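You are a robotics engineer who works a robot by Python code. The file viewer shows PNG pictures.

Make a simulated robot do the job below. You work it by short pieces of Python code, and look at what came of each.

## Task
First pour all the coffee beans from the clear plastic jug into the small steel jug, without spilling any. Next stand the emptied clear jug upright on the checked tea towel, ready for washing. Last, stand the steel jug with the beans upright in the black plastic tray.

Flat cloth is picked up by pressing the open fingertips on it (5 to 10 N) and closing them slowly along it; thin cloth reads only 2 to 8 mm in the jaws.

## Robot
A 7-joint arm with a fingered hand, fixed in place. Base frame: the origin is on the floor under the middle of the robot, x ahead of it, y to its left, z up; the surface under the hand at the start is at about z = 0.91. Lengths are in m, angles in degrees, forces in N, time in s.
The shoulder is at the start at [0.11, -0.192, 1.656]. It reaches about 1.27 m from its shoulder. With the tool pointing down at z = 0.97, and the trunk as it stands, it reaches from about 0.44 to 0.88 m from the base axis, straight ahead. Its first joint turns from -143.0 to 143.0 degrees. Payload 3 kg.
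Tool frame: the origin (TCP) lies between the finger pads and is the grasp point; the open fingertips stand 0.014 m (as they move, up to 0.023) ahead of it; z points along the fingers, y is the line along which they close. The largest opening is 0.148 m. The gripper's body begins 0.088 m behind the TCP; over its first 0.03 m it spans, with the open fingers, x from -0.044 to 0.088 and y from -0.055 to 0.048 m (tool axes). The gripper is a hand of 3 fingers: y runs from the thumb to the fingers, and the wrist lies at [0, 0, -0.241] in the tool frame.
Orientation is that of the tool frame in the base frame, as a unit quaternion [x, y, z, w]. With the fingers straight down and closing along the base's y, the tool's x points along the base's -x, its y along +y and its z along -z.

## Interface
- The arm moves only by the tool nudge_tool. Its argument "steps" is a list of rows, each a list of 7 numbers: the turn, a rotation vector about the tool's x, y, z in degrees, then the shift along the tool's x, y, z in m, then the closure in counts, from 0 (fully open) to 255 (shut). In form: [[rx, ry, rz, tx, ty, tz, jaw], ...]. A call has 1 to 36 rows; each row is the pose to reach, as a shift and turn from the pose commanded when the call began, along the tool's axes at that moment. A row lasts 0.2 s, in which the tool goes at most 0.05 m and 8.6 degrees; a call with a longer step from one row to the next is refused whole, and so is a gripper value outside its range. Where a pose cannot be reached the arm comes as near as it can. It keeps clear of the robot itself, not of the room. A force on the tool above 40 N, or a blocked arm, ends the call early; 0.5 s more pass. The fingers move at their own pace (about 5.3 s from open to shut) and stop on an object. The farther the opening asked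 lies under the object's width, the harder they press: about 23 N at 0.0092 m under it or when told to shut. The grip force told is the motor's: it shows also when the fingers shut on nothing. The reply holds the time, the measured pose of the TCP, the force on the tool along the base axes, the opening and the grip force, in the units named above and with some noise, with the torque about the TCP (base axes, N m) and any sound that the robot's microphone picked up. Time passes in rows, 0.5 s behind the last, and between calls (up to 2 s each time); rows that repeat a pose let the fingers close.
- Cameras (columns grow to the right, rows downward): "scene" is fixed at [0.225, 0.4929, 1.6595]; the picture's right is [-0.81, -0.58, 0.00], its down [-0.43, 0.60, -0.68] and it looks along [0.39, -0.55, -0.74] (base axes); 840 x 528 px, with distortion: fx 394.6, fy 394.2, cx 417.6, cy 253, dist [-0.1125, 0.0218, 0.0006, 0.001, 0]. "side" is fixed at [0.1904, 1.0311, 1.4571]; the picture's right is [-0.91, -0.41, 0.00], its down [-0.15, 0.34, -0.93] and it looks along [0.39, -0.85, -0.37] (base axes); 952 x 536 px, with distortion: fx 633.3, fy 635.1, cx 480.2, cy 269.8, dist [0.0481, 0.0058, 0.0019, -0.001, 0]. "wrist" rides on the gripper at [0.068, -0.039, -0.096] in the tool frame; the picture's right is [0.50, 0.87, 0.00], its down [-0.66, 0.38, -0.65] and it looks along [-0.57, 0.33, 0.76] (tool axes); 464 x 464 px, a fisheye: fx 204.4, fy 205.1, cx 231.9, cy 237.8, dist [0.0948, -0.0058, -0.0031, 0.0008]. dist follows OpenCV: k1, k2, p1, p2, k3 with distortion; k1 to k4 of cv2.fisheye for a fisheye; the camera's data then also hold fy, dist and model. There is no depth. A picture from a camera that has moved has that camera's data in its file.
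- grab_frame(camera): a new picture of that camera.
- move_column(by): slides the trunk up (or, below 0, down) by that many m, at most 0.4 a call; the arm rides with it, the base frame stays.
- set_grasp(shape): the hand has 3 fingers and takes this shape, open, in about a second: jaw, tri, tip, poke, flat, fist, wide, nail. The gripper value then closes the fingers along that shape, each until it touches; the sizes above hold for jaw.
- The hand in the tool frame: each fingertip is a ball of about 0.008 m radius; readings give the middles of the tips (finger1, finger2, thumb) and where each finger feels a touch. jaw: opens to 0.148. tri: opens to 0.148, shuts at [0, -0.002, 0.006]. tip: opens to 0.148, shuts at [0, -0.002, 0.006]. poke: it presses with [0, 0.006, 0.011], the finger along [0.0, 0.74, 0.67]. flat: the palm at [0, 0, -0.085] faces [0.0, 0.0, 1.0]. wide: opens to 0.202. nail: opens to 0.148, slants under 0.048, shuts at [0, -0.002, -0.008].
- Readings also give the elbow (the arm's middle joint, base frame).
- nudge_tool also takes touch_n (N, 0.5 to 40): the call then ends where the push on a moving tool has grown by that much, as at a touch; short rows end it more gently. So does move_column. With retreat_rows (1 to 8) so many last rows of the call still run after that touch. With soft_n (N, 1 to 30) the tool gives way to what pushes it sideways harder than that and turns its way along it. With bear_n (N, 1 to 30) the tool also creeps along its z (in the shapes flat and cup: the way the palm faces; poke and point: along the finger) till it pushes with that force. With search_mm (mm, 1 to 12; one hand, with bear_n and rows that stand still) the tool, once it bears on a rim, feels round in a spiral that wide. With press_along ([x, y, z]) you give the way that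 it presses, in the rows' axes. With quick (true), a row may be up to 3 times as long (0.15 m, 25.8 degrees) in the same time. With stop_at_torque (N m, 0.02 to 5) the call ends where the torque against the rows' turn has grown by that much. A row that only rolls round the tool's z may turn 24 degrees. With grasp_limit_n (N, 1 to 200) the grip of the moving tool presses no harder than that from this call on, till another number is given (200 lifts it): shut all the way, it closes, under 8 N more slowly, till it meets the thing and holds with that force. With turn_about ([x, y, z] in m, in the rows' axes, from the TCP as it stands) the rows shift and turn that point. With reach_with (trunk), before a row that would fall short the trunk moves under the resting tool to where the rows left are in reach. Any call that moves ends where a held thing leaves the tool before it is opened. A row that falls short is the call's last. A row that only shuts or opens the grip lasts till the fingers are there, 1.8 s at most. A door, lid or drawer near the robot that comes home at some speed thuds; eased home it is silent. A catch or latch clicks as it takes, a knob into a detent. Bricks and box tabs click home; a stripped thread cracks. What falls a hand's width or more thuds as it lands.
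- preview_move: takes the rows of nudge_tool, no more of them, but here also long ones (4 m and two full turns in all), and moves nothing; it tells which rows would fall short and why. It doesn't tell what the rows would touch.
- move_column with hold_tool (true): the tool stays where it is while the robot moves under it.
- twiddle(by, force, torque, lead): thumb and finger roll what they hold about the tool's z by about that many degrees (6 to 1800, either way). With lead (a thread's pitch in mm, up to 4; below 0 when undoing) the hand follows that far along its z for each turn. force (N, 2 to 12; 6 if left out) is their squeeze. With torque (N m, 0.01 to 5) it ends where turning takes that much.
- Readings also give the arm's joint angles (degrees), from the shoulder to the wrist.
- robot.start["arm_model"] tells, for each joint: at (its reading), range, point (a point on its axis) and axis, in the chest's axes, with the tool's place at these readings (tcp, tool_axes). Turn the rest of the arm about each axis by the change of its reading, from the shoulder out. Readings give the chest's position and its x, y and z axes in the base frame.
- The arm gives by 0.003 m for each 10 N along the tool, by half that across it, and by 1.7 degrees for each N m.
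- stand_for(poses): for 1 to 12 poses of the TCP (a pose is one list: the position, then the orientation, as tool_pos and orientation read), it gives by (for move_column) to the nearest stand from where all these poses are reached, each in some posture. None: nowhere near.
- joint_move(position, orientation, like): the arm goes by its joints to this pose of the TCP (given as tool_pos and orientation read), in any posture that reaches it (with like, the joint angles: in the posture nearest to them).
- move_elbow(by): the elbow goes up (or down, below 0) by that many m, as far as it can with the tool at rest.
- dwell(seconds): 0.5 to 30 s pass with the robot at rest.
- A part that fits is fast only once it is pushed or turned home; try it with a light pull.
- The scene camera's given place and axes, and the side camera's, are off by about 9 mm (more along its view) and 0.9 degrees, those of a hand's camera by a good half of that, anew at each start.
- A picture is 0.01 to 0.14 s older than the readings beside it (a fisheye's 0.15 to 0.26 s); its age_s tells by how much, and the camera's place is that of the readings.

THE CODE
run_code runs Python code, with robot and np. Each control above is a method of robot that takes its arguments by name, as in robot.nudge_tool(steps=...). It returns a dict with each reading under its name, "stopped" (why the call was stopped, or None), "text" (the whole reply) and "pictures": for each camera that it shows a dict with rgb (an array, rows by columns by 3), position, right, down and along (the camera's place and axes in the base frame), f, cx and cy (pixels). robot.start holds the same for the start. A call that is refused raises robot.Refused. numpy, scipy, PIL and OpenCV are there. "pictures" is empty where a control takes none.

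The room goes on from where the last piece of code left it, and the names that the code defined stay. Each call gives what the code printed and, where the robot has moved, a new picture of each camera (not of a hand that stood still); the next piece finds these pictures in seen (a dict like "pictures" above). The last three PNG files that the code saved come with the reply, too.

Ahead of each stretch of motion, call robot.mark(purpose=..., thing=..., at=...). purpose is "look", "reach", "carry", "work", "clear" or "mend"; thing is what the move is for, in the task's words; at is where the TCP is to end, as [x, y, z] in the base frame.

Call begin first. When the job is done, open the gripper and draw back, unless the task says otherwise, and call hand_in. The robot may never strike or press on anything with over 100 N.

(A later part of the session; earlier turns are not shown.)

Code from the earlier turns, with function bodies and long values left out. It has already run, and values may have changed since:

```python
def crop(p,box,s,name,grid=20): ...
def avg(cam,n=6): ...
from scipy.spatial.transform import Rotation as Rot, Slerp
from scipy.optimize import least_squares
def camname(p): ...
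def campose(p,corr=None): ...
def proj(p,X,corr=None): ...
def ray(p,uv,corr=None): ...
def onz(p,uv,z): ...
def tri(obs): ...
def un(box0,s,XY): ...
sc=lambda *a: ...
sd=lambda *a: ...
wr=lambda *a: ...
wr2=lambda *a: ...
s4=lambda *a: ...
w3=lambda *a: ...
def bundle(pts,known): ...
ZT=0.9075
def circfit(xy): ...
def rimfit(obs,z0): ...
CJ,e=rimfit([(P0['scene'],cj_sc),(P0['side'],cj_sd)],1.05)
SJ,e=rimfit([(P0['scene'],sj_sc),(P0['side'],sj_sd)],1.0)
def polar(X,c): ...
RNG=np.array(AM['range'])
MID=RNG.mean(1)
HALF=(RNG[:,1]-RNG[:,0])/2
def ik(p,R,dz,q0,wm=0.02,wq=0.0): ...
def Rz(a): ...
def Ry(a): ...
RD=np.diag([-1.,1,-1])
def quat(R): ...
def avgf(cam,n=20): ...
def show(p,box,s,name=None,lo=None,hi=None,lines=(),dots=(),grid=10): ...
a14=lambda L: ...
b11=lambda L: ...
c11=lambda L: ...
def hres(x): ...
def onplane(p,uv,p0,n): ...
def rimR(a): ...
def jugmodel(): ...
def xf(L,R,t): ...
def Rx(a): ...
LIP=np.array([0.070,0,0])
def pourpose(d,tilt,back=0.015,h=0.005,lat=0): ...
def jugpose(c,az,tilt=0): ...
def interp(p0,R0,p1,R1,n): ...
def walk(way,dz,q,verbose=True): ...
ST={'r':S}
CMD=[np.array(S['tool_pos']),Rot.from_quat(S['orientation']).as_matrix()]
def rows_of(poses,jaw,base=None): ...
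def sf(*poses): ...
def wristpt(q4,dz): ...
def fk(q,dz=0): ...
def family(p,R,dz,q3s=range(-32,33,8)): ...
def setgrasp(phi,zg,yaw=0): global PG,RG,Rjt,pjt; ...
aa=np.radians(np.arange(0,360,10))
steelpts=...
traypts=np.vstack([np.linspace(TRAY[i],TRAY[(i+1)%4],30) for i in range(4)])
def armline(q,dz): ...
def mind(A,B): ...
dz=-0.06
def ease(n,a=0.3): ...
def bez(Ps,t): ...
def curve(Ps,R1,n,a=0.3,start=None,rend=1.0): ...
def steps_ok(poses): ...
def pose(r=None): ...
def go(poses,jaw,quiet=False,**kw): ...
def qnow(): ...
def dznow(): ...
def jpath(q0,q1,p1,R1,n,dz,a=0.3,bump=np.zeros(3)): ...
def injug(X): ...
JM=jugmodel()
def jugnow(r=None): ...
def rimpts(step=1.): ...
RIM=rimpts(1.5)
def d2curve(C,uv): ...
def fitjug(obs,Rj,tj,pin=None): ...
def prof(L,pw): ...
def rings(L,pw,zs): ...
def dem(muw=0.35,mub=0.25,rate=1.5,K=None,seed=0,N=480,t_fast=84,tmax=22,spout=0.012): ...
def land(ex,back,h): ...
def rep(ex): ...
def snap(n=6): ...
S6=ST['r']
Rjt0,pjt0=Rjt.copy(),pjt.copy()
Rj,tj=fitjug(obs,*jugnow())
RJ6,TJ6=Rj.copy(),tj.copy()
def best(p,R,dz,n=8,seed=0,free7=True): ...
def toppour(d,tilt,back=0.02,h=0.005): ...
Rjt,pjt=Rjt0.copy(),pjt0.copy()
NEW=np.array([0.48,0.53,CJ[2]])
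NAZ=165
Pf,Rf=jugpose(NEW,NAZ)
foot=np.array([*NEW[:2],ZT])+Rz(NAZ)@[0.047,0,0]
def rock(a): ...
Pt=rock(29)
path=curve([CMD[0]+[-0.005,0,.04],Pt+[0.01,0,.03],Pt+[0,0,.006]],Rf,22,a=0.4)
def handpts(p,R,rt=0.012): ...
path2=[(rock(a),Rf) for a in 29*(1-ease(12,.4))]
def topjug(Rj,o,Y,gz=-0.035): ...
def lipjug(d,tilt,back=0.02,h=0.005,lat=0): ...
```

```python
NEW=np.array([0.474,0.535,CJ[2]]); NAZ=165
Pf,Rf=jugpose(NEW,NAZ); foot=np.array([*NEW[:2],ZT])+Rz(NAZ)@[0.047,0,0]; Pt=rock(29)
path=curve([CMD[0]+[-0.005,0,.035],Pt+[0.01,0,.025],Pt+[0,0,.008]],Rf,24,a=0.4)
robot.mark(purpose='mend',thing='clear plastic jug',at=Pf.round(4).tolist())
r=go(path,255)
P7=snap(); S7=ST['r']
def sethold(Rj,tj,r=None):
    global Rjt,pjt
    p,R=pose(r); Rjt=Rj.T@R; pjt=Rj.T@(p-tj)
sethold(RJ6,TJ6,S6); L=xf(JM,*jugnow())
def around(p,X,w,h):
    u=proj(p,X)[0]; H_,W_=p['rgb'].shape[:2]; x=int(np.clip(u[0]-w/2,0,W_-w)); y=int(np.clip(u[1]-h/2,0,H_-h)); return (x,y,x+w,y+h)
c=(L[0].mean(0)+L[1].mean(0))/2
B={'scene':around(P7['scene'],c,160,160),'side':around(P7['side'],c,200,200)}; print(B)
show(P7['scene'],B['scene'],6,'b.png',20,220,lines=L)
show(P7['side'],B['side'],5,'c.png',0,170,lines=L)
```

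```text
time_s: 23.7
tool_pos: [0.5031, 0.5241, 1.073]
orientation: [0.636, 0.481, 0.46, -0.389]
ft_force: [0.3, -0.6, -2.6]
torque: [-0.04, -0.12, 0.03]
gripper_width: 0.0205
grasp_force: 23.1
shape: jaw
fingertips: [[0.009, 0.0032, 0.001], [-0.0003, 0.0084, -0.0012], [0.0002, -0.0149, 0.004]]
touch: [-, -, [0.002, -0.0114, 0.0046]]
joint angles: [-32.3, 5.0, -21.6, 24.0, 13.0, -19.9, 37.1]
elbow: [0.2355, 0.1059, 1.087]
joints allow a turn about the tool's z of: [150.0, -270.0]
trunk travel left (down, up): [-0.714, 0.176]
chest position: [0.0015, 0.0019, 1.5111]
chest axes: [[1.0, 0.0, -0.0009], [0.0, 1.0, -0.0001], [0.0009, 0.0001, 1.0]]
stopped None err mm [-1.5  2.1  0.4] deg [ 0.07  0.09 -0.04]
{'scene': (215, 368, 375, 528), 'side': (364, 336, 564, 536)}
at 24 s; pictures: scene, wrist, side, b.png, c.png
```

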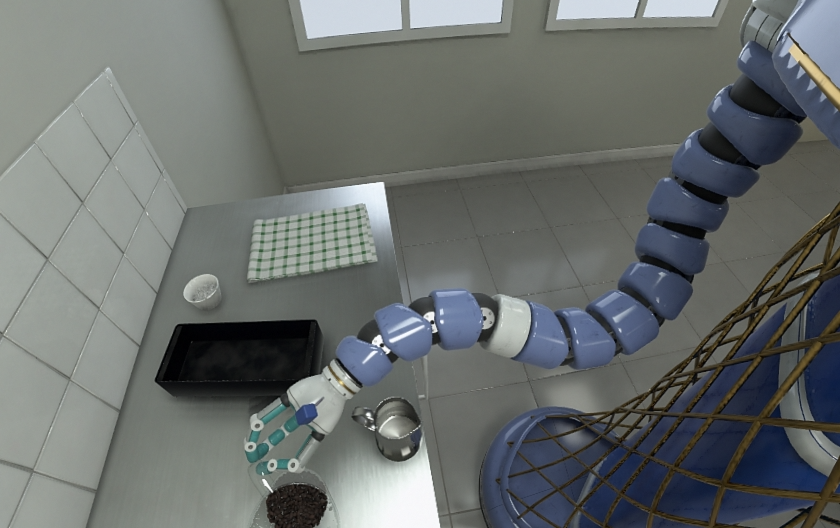

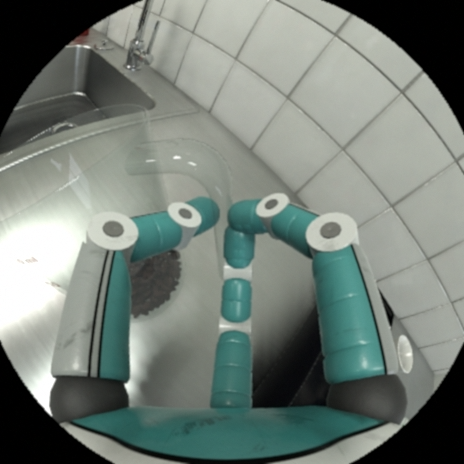

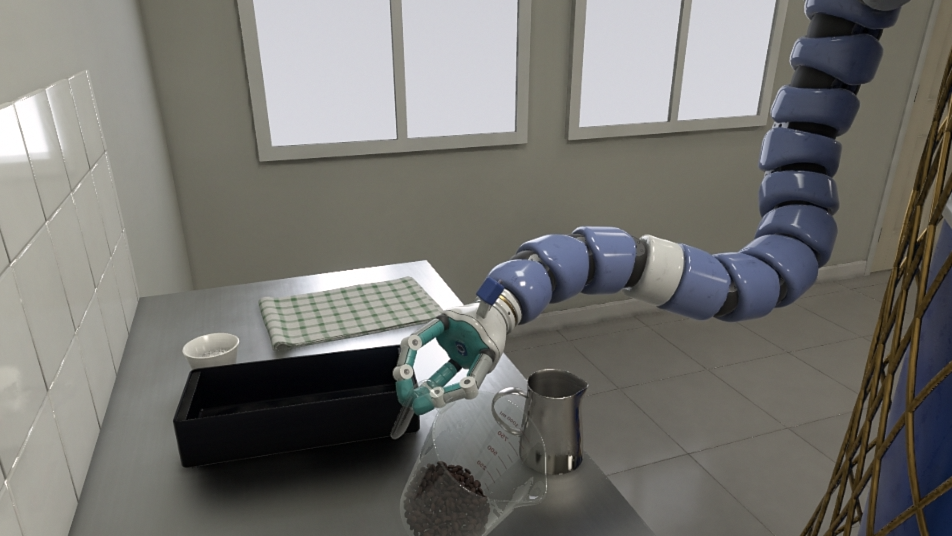

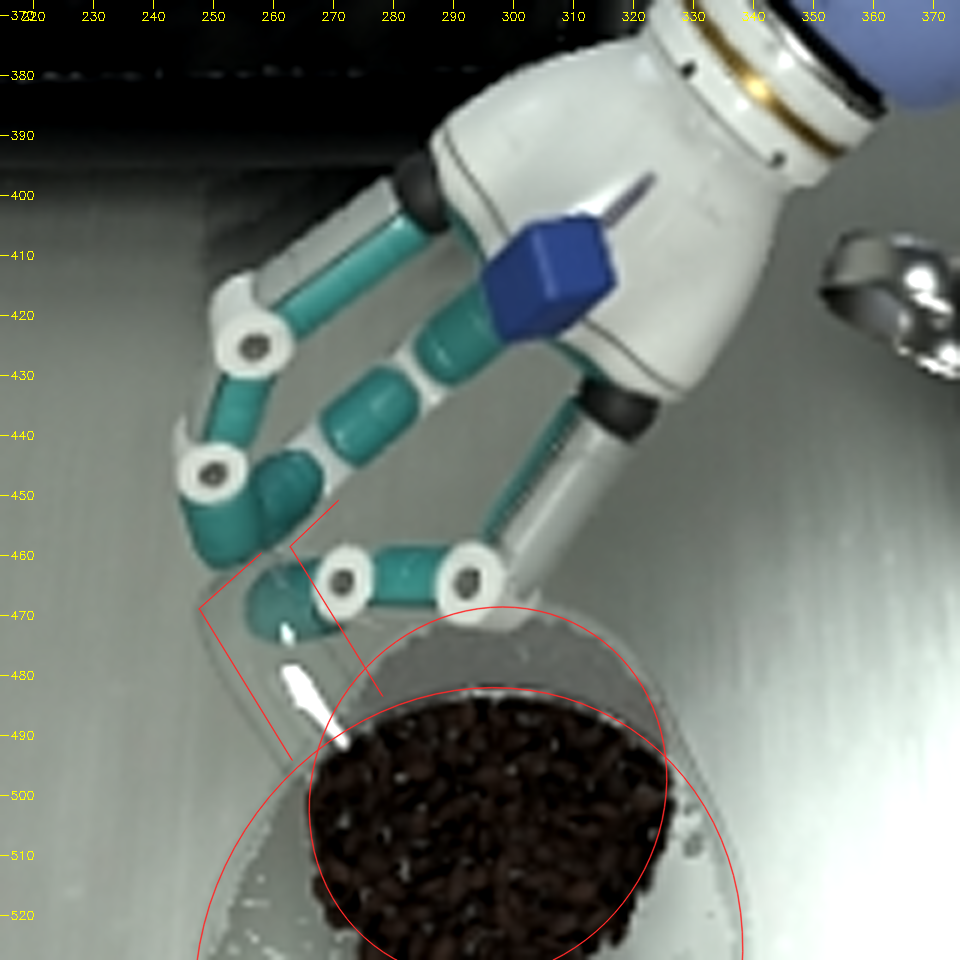

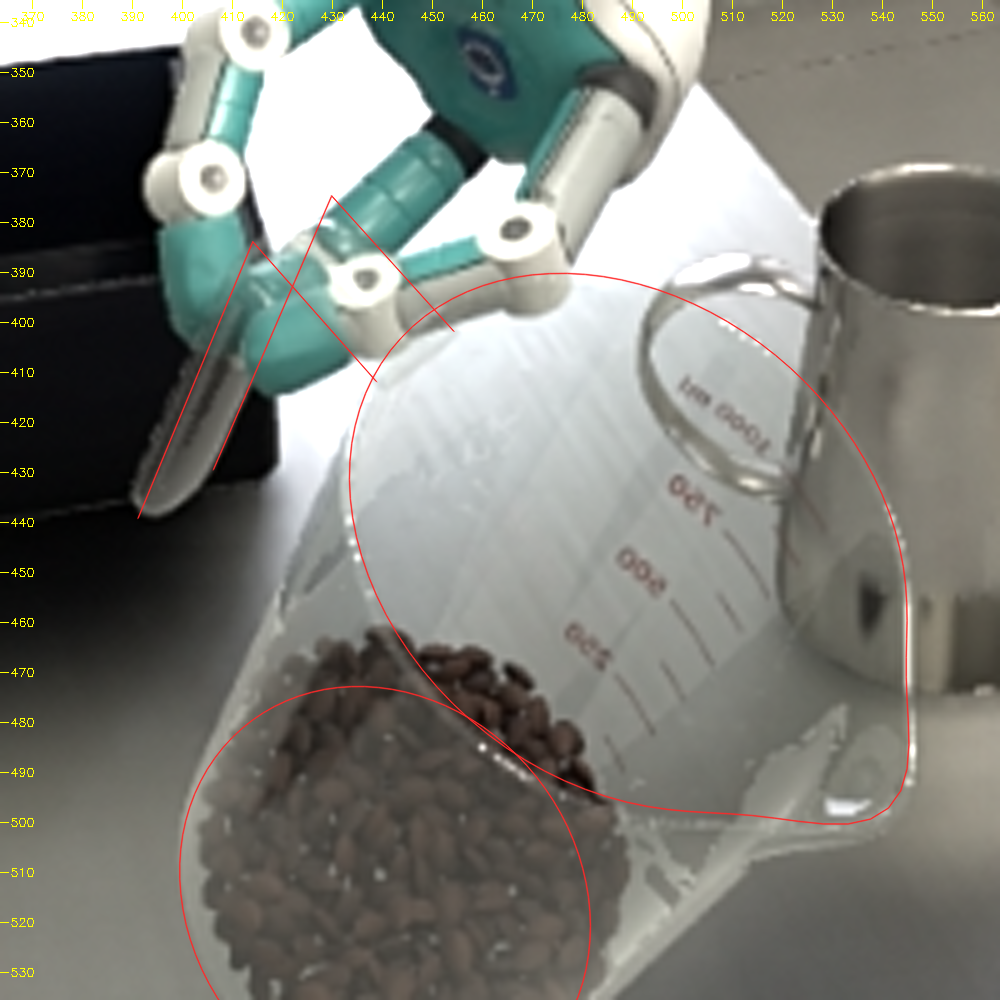

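```python
Pf2=Pf+[0,0,0.0005]
e=ease(16,.4); path=[(rock(29*(1-t))+[0,0,0.008*(1-t)**5+0.0005*t],Rf) for t in e]; path+=[path[-1]]
robot.mark(purpose='mend',thing='clear plastic jug',at=Pf2.round(4).tolist())
r=go(path,255)
P8=snap(); S8=ST['r']; Rjt,pjt=Rjt0.copy(),pjt0.copy()
L=xf(JM,Rz(NAZ),NEW)
c=(L[0].mean(0)+L[1].mean(0))/2
B={'scene':around(P8['scene'],c,160,160),'side':around(P8['side'],c,200,200)}; print(B)
show(P8['scene'],B['scene'],6,'b.png',20,220,lines=L)
show(P8['side'],B['side'],5,'c.png',0,170,lines=L)
```

```text
time_s: 27.3
tool_pos: [0.5679, 0.506, 1.0061]
orientation: [0.637, 0.482, 0.459, -0.389]
ft_force: [-0.9, -1.2, 0.5]
torque: [0.06, 0.13, 0.08]
gripper_width: 0.0205
grasp_force: 22.8
shape: jaw
fingertips: [[0.007, 0.006, 0.0016], [-0.0036, 0.0059, -0.0003], [-0.0002, -0.0144, 0.0033]]
touch: [-, -, [-0.0002, -0.0088, 0.0036]]
joint angles: [-23.7, 6.3, -18.0, 19.7, 27.1, -17.8, 28.8]
elbow: [0.2974, 0.0793, 1.0585]
joints allow a turn about the tool's z of: [160.0, -220.0]
trunk travel left (down, up): [-0.714, 0.176]
chest position: [0.0017, 0.0015, 1.5111]
chest axes: [[1.0, 0.0, -0.001], [0.0, 1.0, 0.0002], [0.001, -0.0002, 1.0]]
stopped None err mm [-0.5  1.2 -0.6] deg [-0.09  0.17  0.02]
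{'scene': (203, 368, 363, 528), 'side': (330, 336, 530, 536)}
at 27 s; pictures: scene, wrist, side, b.png, c.png
```

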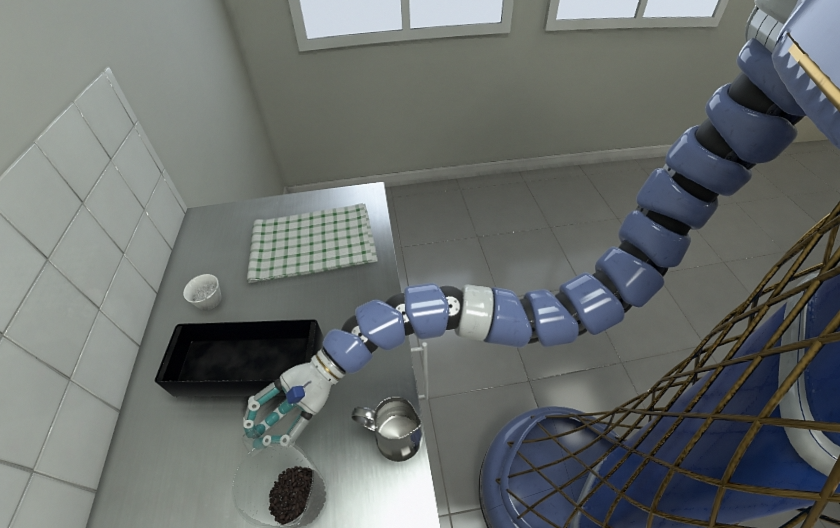

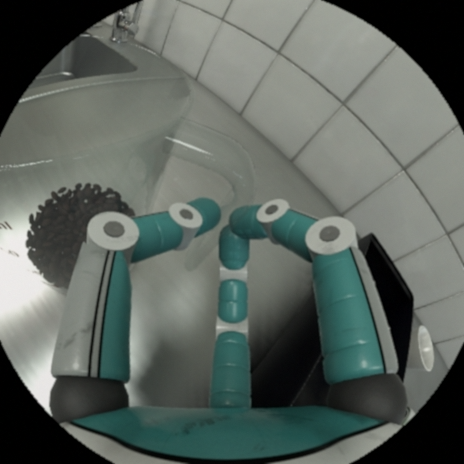

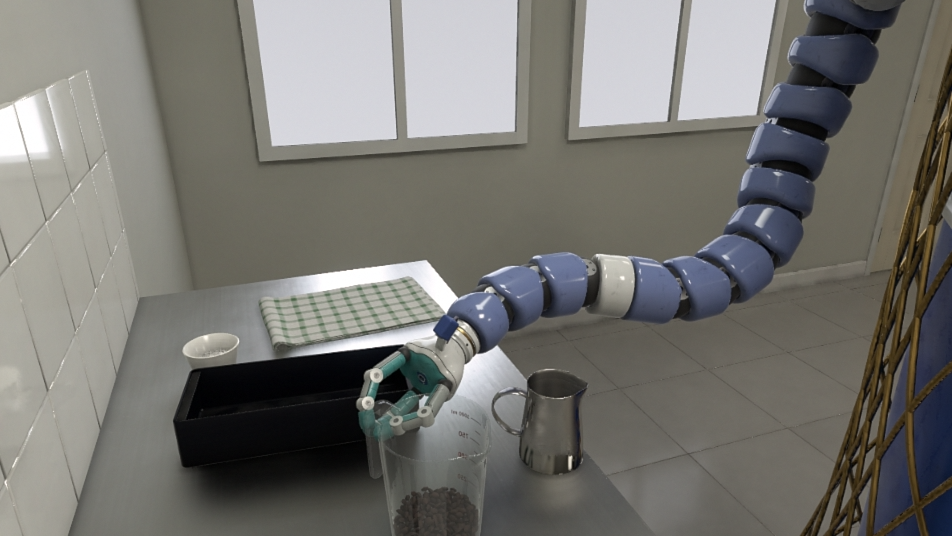

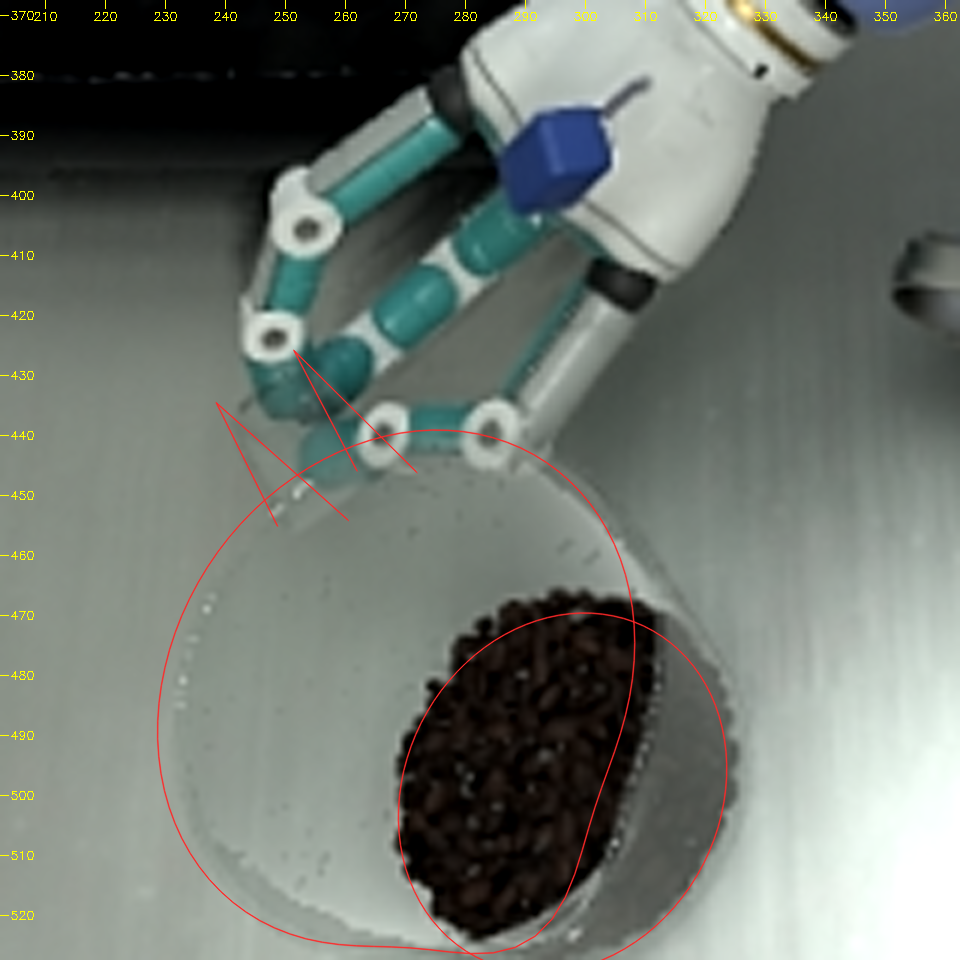

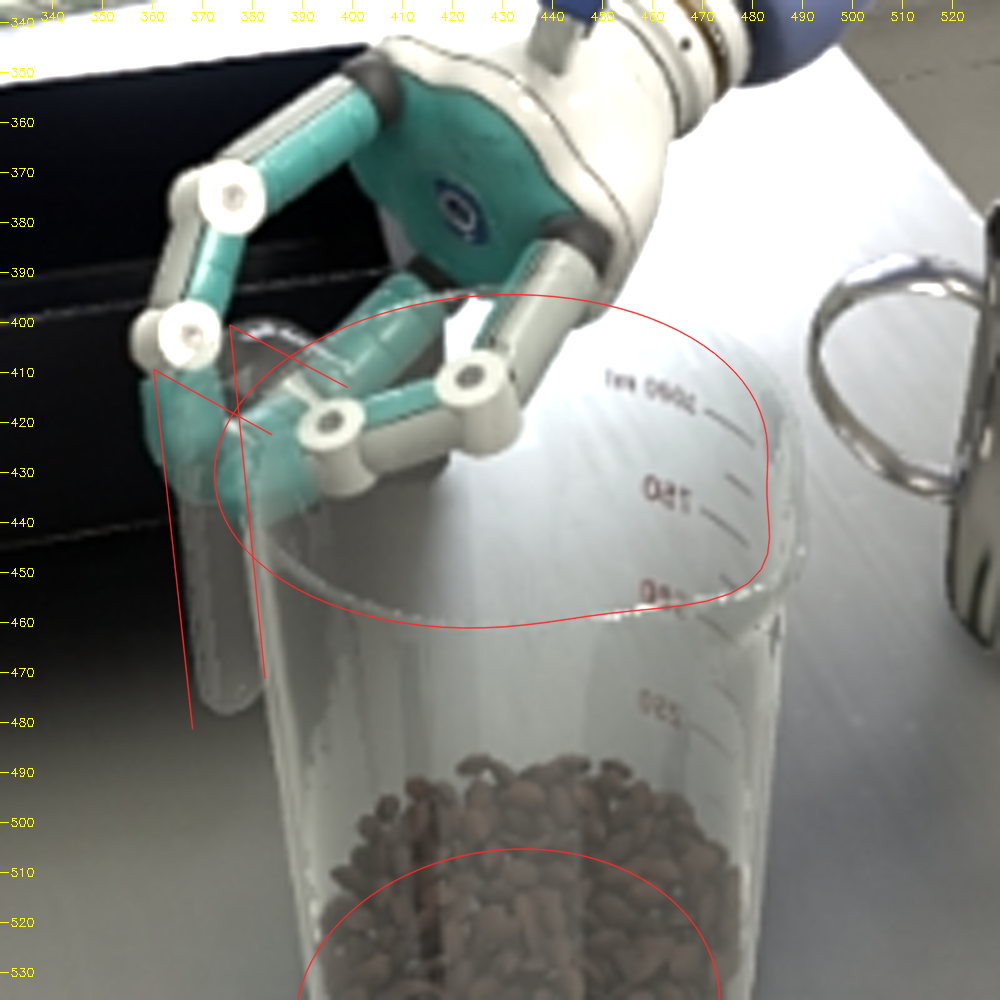

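```python
obs=[(P8['side'],un((330,336),5,[(630,613),(740,598),(801,551),(785,400),(470,297),(420,622),(310,585)])),(P8['scene'],un((203,368),6,[(207,608),(183,680),(192,640),(618,843),(645,745),(657,640),(574,935),(255,880)]))]
def fitup(obs,c,az):
    def res(x): return np.concatenate([d2curve(proj(p,RIM@Rz(x[2]).T+[x[0],x[1],c[2]]),np.array(uv))/(2. if camname(p)=='wrist' else .5) for p,uv in obs])
    o=least_squares(res,[c[0],c[1],az],x_scale=[.001,.001,1],loss='soft_l1'); print(o.x,np.sqrt(np.mean(o.fun**2))); return np.array([*o.x[:2],c[2]]),o.x[2]
NEW,NAZ=fitup(obs,NEW,NAZ)
JC=np.vstack([np.c_[(r_:=0.0585+z*0.0672+(rimR(np.arange(0,360,4.))-0.058)*np.clip(1+z/.03,0,1)**2)*np.cos(np.radians(np.arange(0,360,4.))),r_*np.sin(np.radians(np.arange(0,360,4.))),np.full(90,z)] for z in np.r_[np.arange(0,-.04,-.003),np.arange(-.04,-.149,-.009)]])
HC=np.vstack([np.linspace(l[i],l[i+1],14) for l in JM[2:] for i in (0,1)])+[0,0,.003]
Y=9; Ptop,Rtop=topjug(Rz(NAZ),NEW,Y,gz=0.04)
Ro=Rz(6)@Rf; Po=CMD[0]+Rf[:,1]*0.002
rel=curve([Po],Ro,4); jaw1=[240,225,213,206]
n=32; e=ease(n,.25); sl=Slerp([0,1],Rot.from_matrix([Ro,Rtop])); sm=lambda t:np.clip(t,0,1)**2*(3-2*np.clip(t,0,1))
ctrl=[Po,Po-Ro[:,2]*0.10+[0,0,-.012],Po+[0.0,-0.08,.16],Ptop+[0.03,-0.02,.085],Ptop]
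ramp=lambda t,a,b:np.interp(t,np.linspace(a,b,41),np.r_[0,ease(40,.25)])
path=rel+[(bez(ctrl,t),sl(min(1,ramp((i+1)/n,.16,1))).as_matrix()) for i,t in enumerate(e)]
jaw=jaw1+list(np.clip(206-(np.arange(n)-8)*9.5,0,206))
print(steps_ok(path),robot.preview_move(steps=rows_of(path,jaw))['text'])
jw=JC@Rz(NAZ).T+NEW; hw=HC@Rz(NAZ).T+NEW; q=qnow()
for (p_,R_),j in list(zip(path,jaw))[1::2]:
    hp=handpts(p_,R_,.082-.074*j/255); q,e_=ik(p_,R_,dz,q,wm=0.002,wq=0.01)
    print(p_.round(3),j,q.round(0),'jug/handle/tray/steel',[(mind(hp,w)-.009).round(3).item() for w in (jw,hw,traypts,steelpts)],mind(armline(q,dz),steelpts).round(3))
```

```text
[  0.4684   0.5327 167.2104] 2.101743680280078
(np.float64(0.0112), np.float64(4.88)) every row is in reach
fingertips at the last pose, as now bent (base frame): [[0.473, 0.528, 1.095], [0.463, 0.528, 1.096], [0.469, 0.548, 1.093]]
[0.569 0.505 1.007] 225 [-22.   7. -17.  19.  31. -19.  26.] jug/handle/tray/steel [0.009, 0.003, 0.024, 0.054] 0.095
[0.57  0.504 1.007] 206 [-21.   7. -17.  19.  34. -20.  24.] jug/handle/tray/steel [0.01, 0.006, 0.021, 0.059] 0.102
[0.57  0.499 1.008] 206.0 [-21.   7. -17.  19.  34. -20.  24.] jug/handle/tray/steel [0.013, 0.002, 0.02, 0.058] 0.102
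[0.568 0.485 1.012] 206.0 [-21.   6. -17.  20.  33. -21.  25.] jug/handle/tray/steel [0.021, 0.005, 0.017, 0.057] 0.103
[0.566 0.468 1.023] 206.0 [-21.   6. -17.  22.  32. -22.  27.] jug/handle/tray/steel [0.03, 0.02, 0.015, 0.057] 0.105
[0.564 0.454 1.041] 206.0 [-23.   5. -18.  24.  25. -24.  35.] jug/handle/tray/steel [0.036, 0.031, 0.023, 0.065] 0.111
[0.561 0.446 1.061] 196.5 [-28.   5. -19.  26.  14. -25.  46.] jug/handle/tray/steel [0.036, 0.041, 0.044, 0.079] 0.124
[0.557 0.444 1.082] 177.5 [-33.   6. -20.  28.   1. -27.  59.] jug/handle/tray/steel [0.038, 0.053, 0.072, 0.096] 0.142
[0.551 0.447 1.102] 158.5 [-38.   7. -20.  29. -12. -29.  71.] jug/handle/tray/steel [0.049, 0.067, 0.097, 0.1] 0.163
[0.543 0.454 1.12 ] 139.5 [-43.   9. -20.  29. -23. -32.  81.] jug/handle/tray/steel [0.063, 0.075, 0.117, 0.109] 0.184
[0.534 0.465 1.133] 120.5 [-45.  11. -21.  28. -31. -34.  91.] jug/handle/tray/steel [0.058, 0.082, 0.136, 0.118] 0.202
[0.523 0.478 1.141] 101.5 [-46.  13. -21.  26. -37. -36. 102.] jug/handle/tray/steel [0.054, 0.085, 0.155, 0.123] 0.218
[0.511 0.492 1.144] 82.5 [-46.  16. -21.  24. -38. -38. 114.] jug/handle/tray/steel [0.051, 0.089, 0.175, 0.128] 0.23
[0.498 0.506 1.139] 63.5 [-44.  18. -21.  21. -36. -39. 127.] jug/handle/tray/steel [0.048, 0.092, 0.184, 0.126] 0.238
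[0.486 0.518 1.128] 44.5 [-37.  20. -23.  16. -31. -39. 142.] jug/handle/tray/steel [0.043, 0.077, 0.177, 0.125] 0.24
[0.476 0.527 1.114] 25.5 [-39.  23. -20.  13. -19. -39. 154.] jug/handle/tray/steel [0.037, 0.06, 0.166, 0.125] 0.238
[0.47  0.531 1.101] 6.5 [-43.  25. -16.  10. -10. -39. 160.] jug/handle/tray/steel [0.034, 0.047, 0.155, 0.126] 0.235
[0.468 0.533 1.096] 0.0 [-44.  25. -14.   9.  -7. -38. 162.] jug/handle/tray/steel [0.033, 0.042, 0.151, 0.126] 0.234
at 27 s; pictures: scene, wrist, side
```

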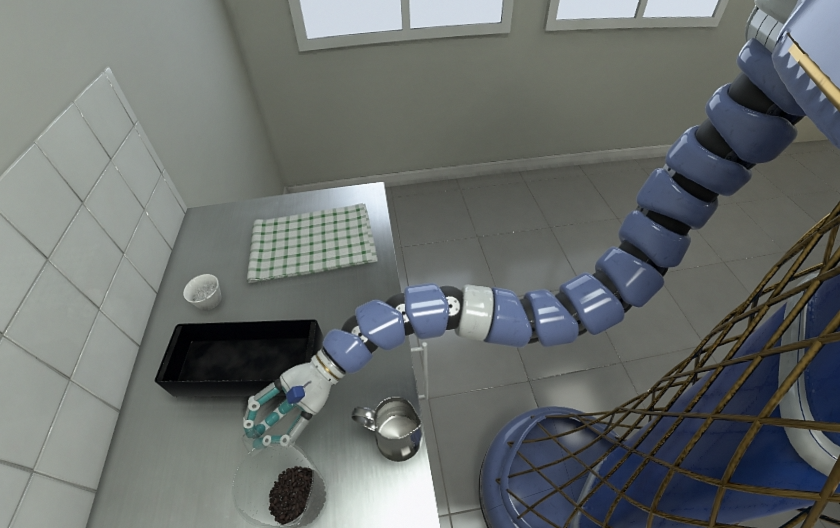

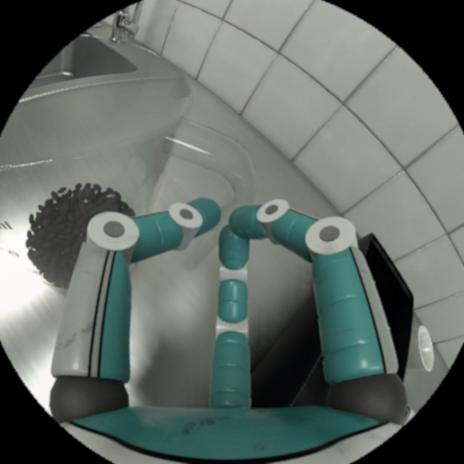

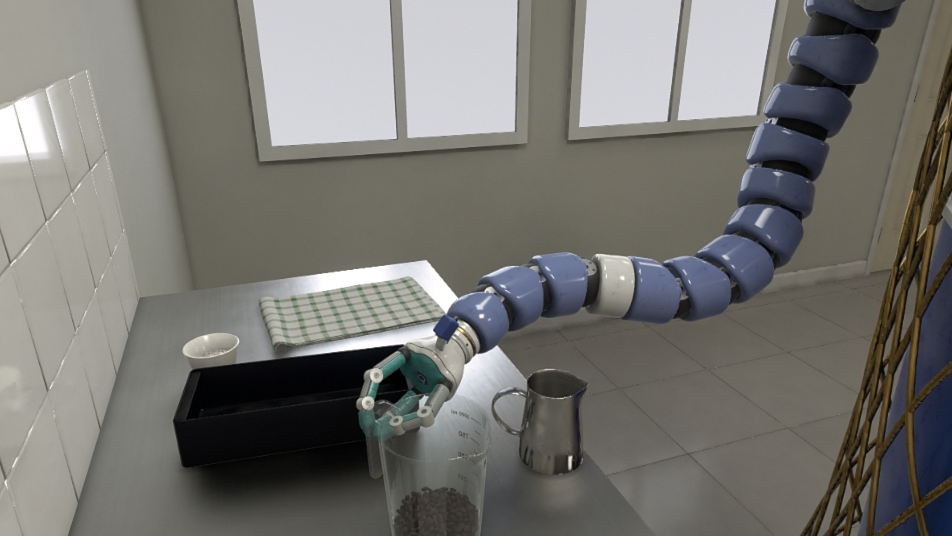

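```python
Ro=Rz(6)@Rf; Po=CMD[0]-Rf[:,1]*0.0005
rel=curve([Po],Ro,4); jaw1=[236,220,207,198]
bk=Rz(0.5)@Rf[:,2]
ctrl=[Po,Po-bk*0.10+[-.006,0,-.012],Po+[0.0,-0.08,.16],Ptop+[0.03,-0.02,.085],Ptop]
path=rel+[(bez(ctrl,t),sl(min(1,ramp((i+1)/n,.16,1))).as_matrix()) for i,t in enumerate(e)]
jaw=jaw1+list(np.clip(198-(np.arange(n)-8)*9.5,0,198))
print([[(mind(handpts(p_,R_,.082-.074*j/255),w)-.009).round(4).item() for w in (jw,hw)] for (p_,R_),j in list(zip(path,jaw))[3:11]])
pv=robot.preview_move(steps=rows_of(path,jaw))['text']; print(pv)
if pv.startswith('every row'):
    robot.mark(purpose='mend',thing='clear plastic jug',at=Ptop.round(4).tolist())
    r=go(path,jaw)
    P9=snap(10); S9=ST['r']
    L=xf(JM,Rz(NAZ),NEW); c=(L[0].mean(0)+L[1].mean(0))/2
    B={'scene':(210,408,350,528),'side':(340,356,520,536),'wrist':(90,70,370,300)}
    show(P9['wrist'],B['wrist'],4,'a.png',20,230,lines=L)
    show(P9['scene'],B['scene'],7,'b.png',20,220,lines=L)
    show(P9['side'],B['side'],6,'c.png',0,170,lines=L)
```

```text
[[0.0063, 0.0095], [0.007, 0.0089], [0.0086, 0.0078], [0.0112, 0.0083], [0.0146, 0.0105], [0.0182, 0.0124], [0.0217, 0.0174], [0.0246, 0.0241]]
every row is in reach
fingertips at the last pose, as now bent (base frame): [[0.473, 0.528, 1.095], [0.463, 0.528, 1.096], [0.469, 0.548, 1.093]]
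time_s: 35.6
tool_pos: [0.4684, 0.5343, 1.0954]
orientation: [0.999, -0.035, 0.001, 0.001]
ft_force: [0.4, 0.8, 0.0]
torque: [0.02, 0.03, -0.03]
gripper_width: 0.1464
grasp_force: 0.1
shape: jaw
fingertips: [[0.071, 0.0412, 0.0061], [-0.0708, 0.0414, 0.0064], [-0.0002, -0.0823, 0.0053]]
joint angles: [-34.8, 28.3, -19.9, 4.3, -3.5, -34.4, 167.6]
elbow: [0.3895, 0.2841, 1.3976]
joints allow a turn about the tool's z of: [10.0, -340.0]
trunk travel left (down, up): [-0.714, 0.176]
chest position: [0.0023, 0.0001, 1.5114]
chest axes: [[1.0, 0.0, -0.0013], [0.0, 1.0, -0.0007], [0.0013, 0.0007, 1.0]]
stopped None err mm [-0.   1.6 -0.8] deg [-0.12 -0.11 -0.22]
at 36 s; pictures: scene, wrist, side, a.png, b.png, c.png
```

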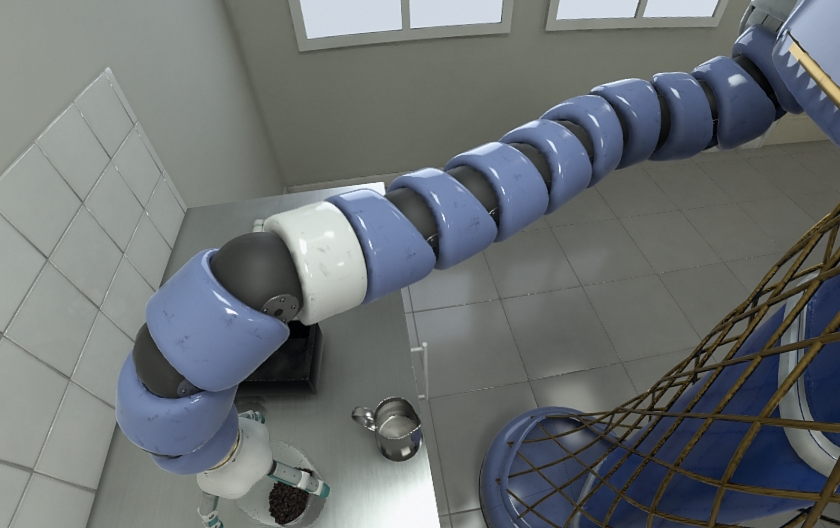

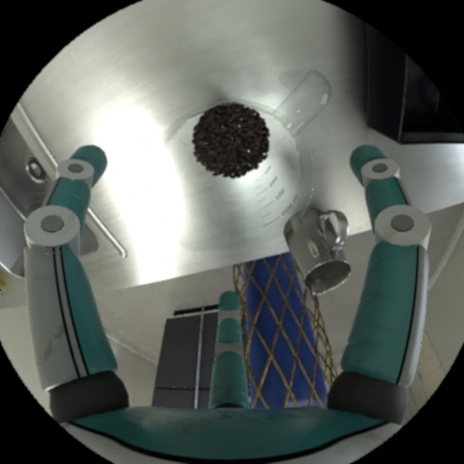

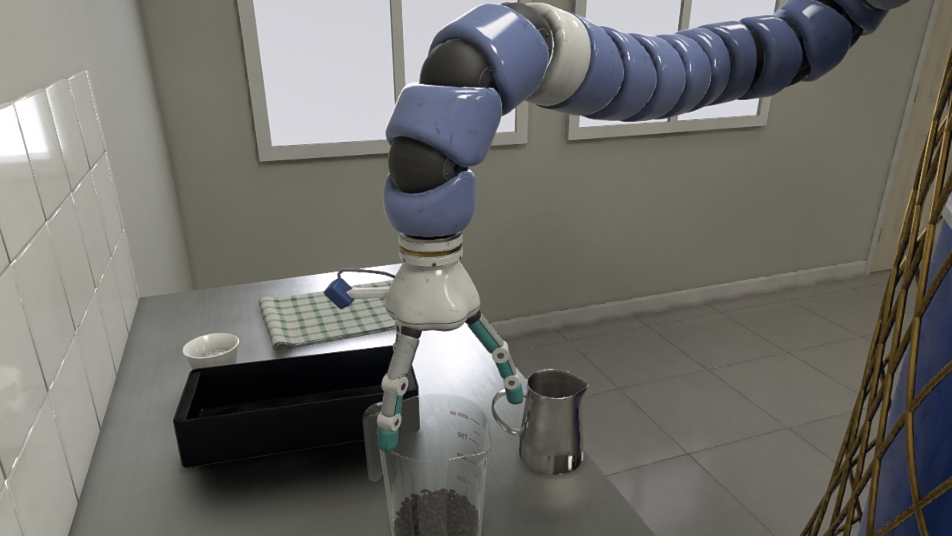

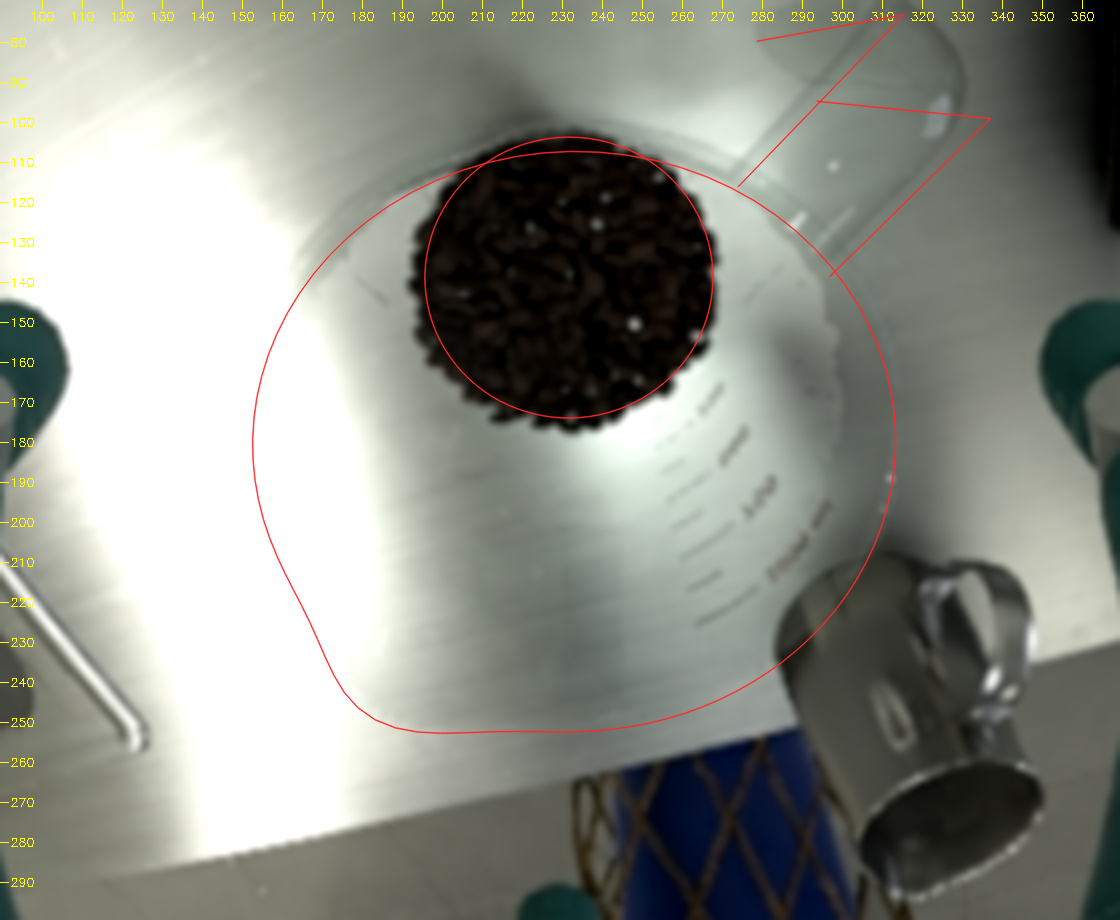

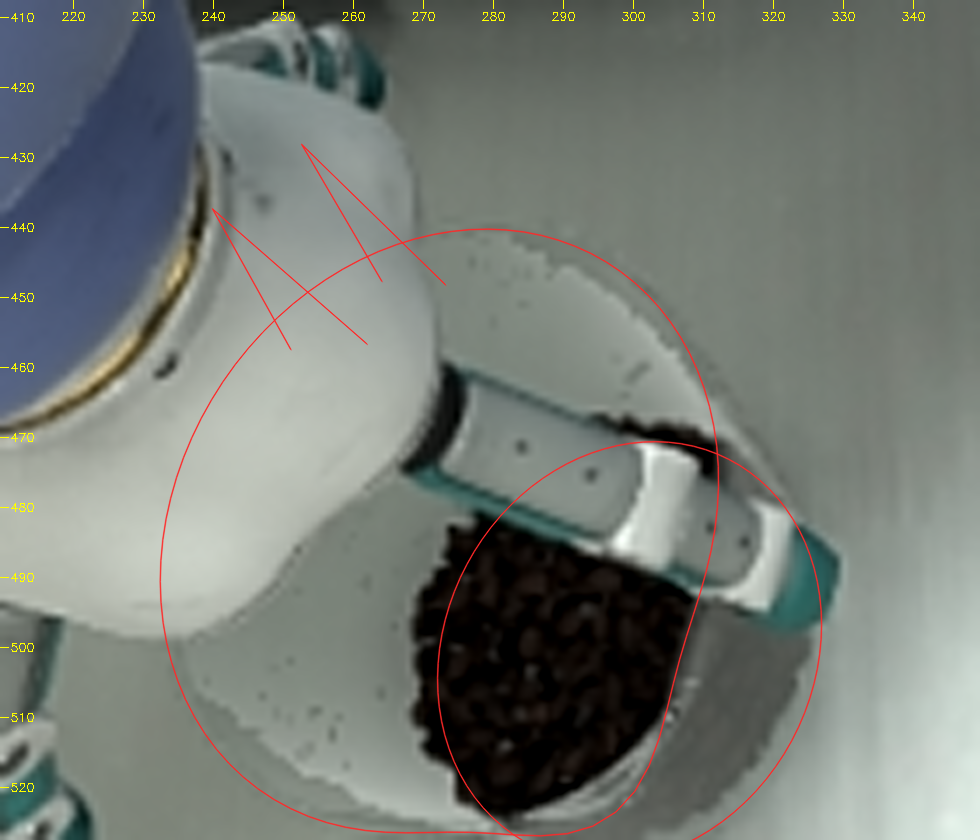

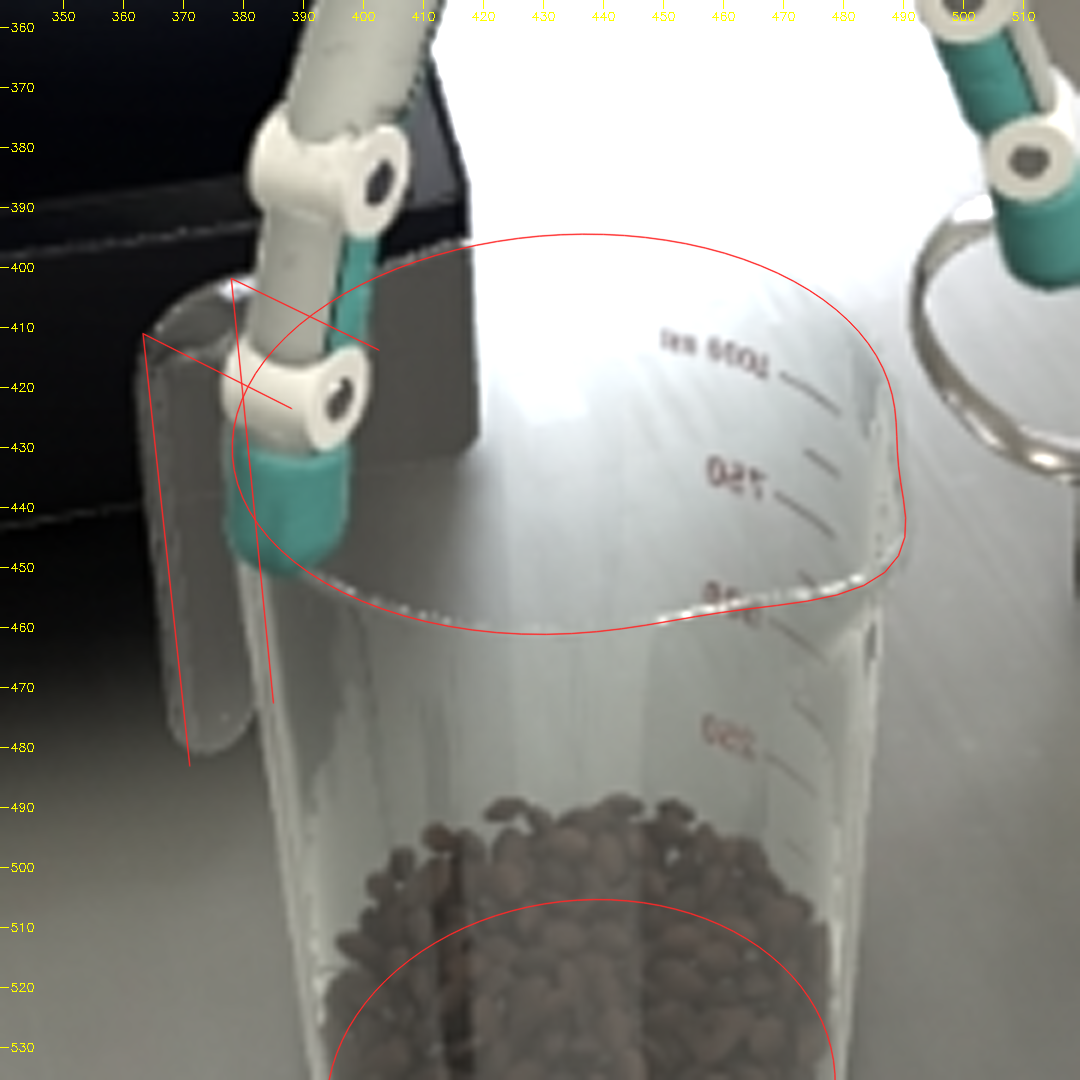

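```python
obs=[(P9['side'],un((340,356),6,[(664,619),(720,608),(822,586),(857,579),(445,622),(370,601),(320,577),(400,258),(460,242)])),(P9['wrist'],un((90,70),4,[(890,478),(883,508),(330,238),(400,180),(520,138),(680,152),(795,220)]))]
NEW,NAZ=fitup(obs,NEW,NAZ)
hp_=onz(P9['wrist'],un((90,70),4,[(742,167),(850,45),(835,258),(945,140)]),CJ[2]-0.011); print(polar((hp_[:2]+hp_[2:])/2,NEW))
NAZ=float(np.mean(polar((hp_[:2]+hp_[2:])/2,NEW)[:,0])+180); print(NAZ)
GZ=-0.030; Pg2,Rg2=topjug(Rz(NAZ),NEW,Y,GZ); Pc=Pg2+[0,-0.001,0.0005]
path=curve([Pc+[0,0,.04],Pc],Rg2,11,a=0.45,rend=0.5)
pv=robot.preview_move(steps=rows_of(path,0))['text']; print(pv)
if pv.startswith('every row') and abs(NAZ-167.5)<3:
    robot.mark(purpose='reach',thing='clear plastic jug',at=Pg2.round(4).tolist())
    r=go(path+[path[-1]],[0]*8+[8,17,26,85],grasp_limit_n=16)
    P10=snap(10); S10=ST['r']
    L=xf(JM,Rz(NAZ),NEW)
    show(P10['wrist'],(40,40,440,400),3,'a.png',20,230,lines=L,grid=20)
    show(P10['side'],(340,356,520,536),6,'c.png',0,190,lines=L)
```

```text
[  0.4703   0.5325 168.3811] 0.8735928235206496
[[ -9.836    0.0578   1.0452]
 [-10.0563   0.0841   1.0452]]
170.0538317218691
every row is in reach
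fingertips at the last pose, as now bent (base frame): [[0.54, 0.491, 1.02], [0.398, 0.493, 1.02], [0.471, 0.615, 1.02]]
time_s: 38.9
tool_pos: [0.4692, 0.5331, 1.0269]
orientation: [1.0, -0.008, 0.0, 0.001]
ft_force: [-0.6, 0.1, 0.6]
torque: [-0.05, 0.0, -0.04]
gripper_width: 0.1124
grasp_force: 15.8
shape: jaw
fingertips: [[0.0538, 0.0308, 0.0056], [-0.0536, 0.0309, 0.0073], [0.0004, -0.0634, 0.0064]]
touch: [[0.0487, 0.0287, 0.007], [-0.0489, 0.0279, 0.0051], [0.0002, -0.0592, -0.0209]]
joint angles: [-36.9, 29.0, -18.2, 0.2, -2.1, -29.5, 164.2]
elbow: [0.3927, 0.2892, 1.383]
joints allow a turn about the tool's z of: [10.0, -330.0]
trunk travel left (down, up): [-0.714, 0.176]
chest position: [0.0022, 0.0018, 1.5148]
chest axes: [[1.0, 0.0, -0.0013], [0.0, 1.0, -0.0007], [0.0013, 0.0007, 1.0]]
stopped None err mm [-1.1  1.6  0.2] deg [-0.11  0.    0.03]
at 39 s; pictures: scene, wrist, side, a.png, c.png
```

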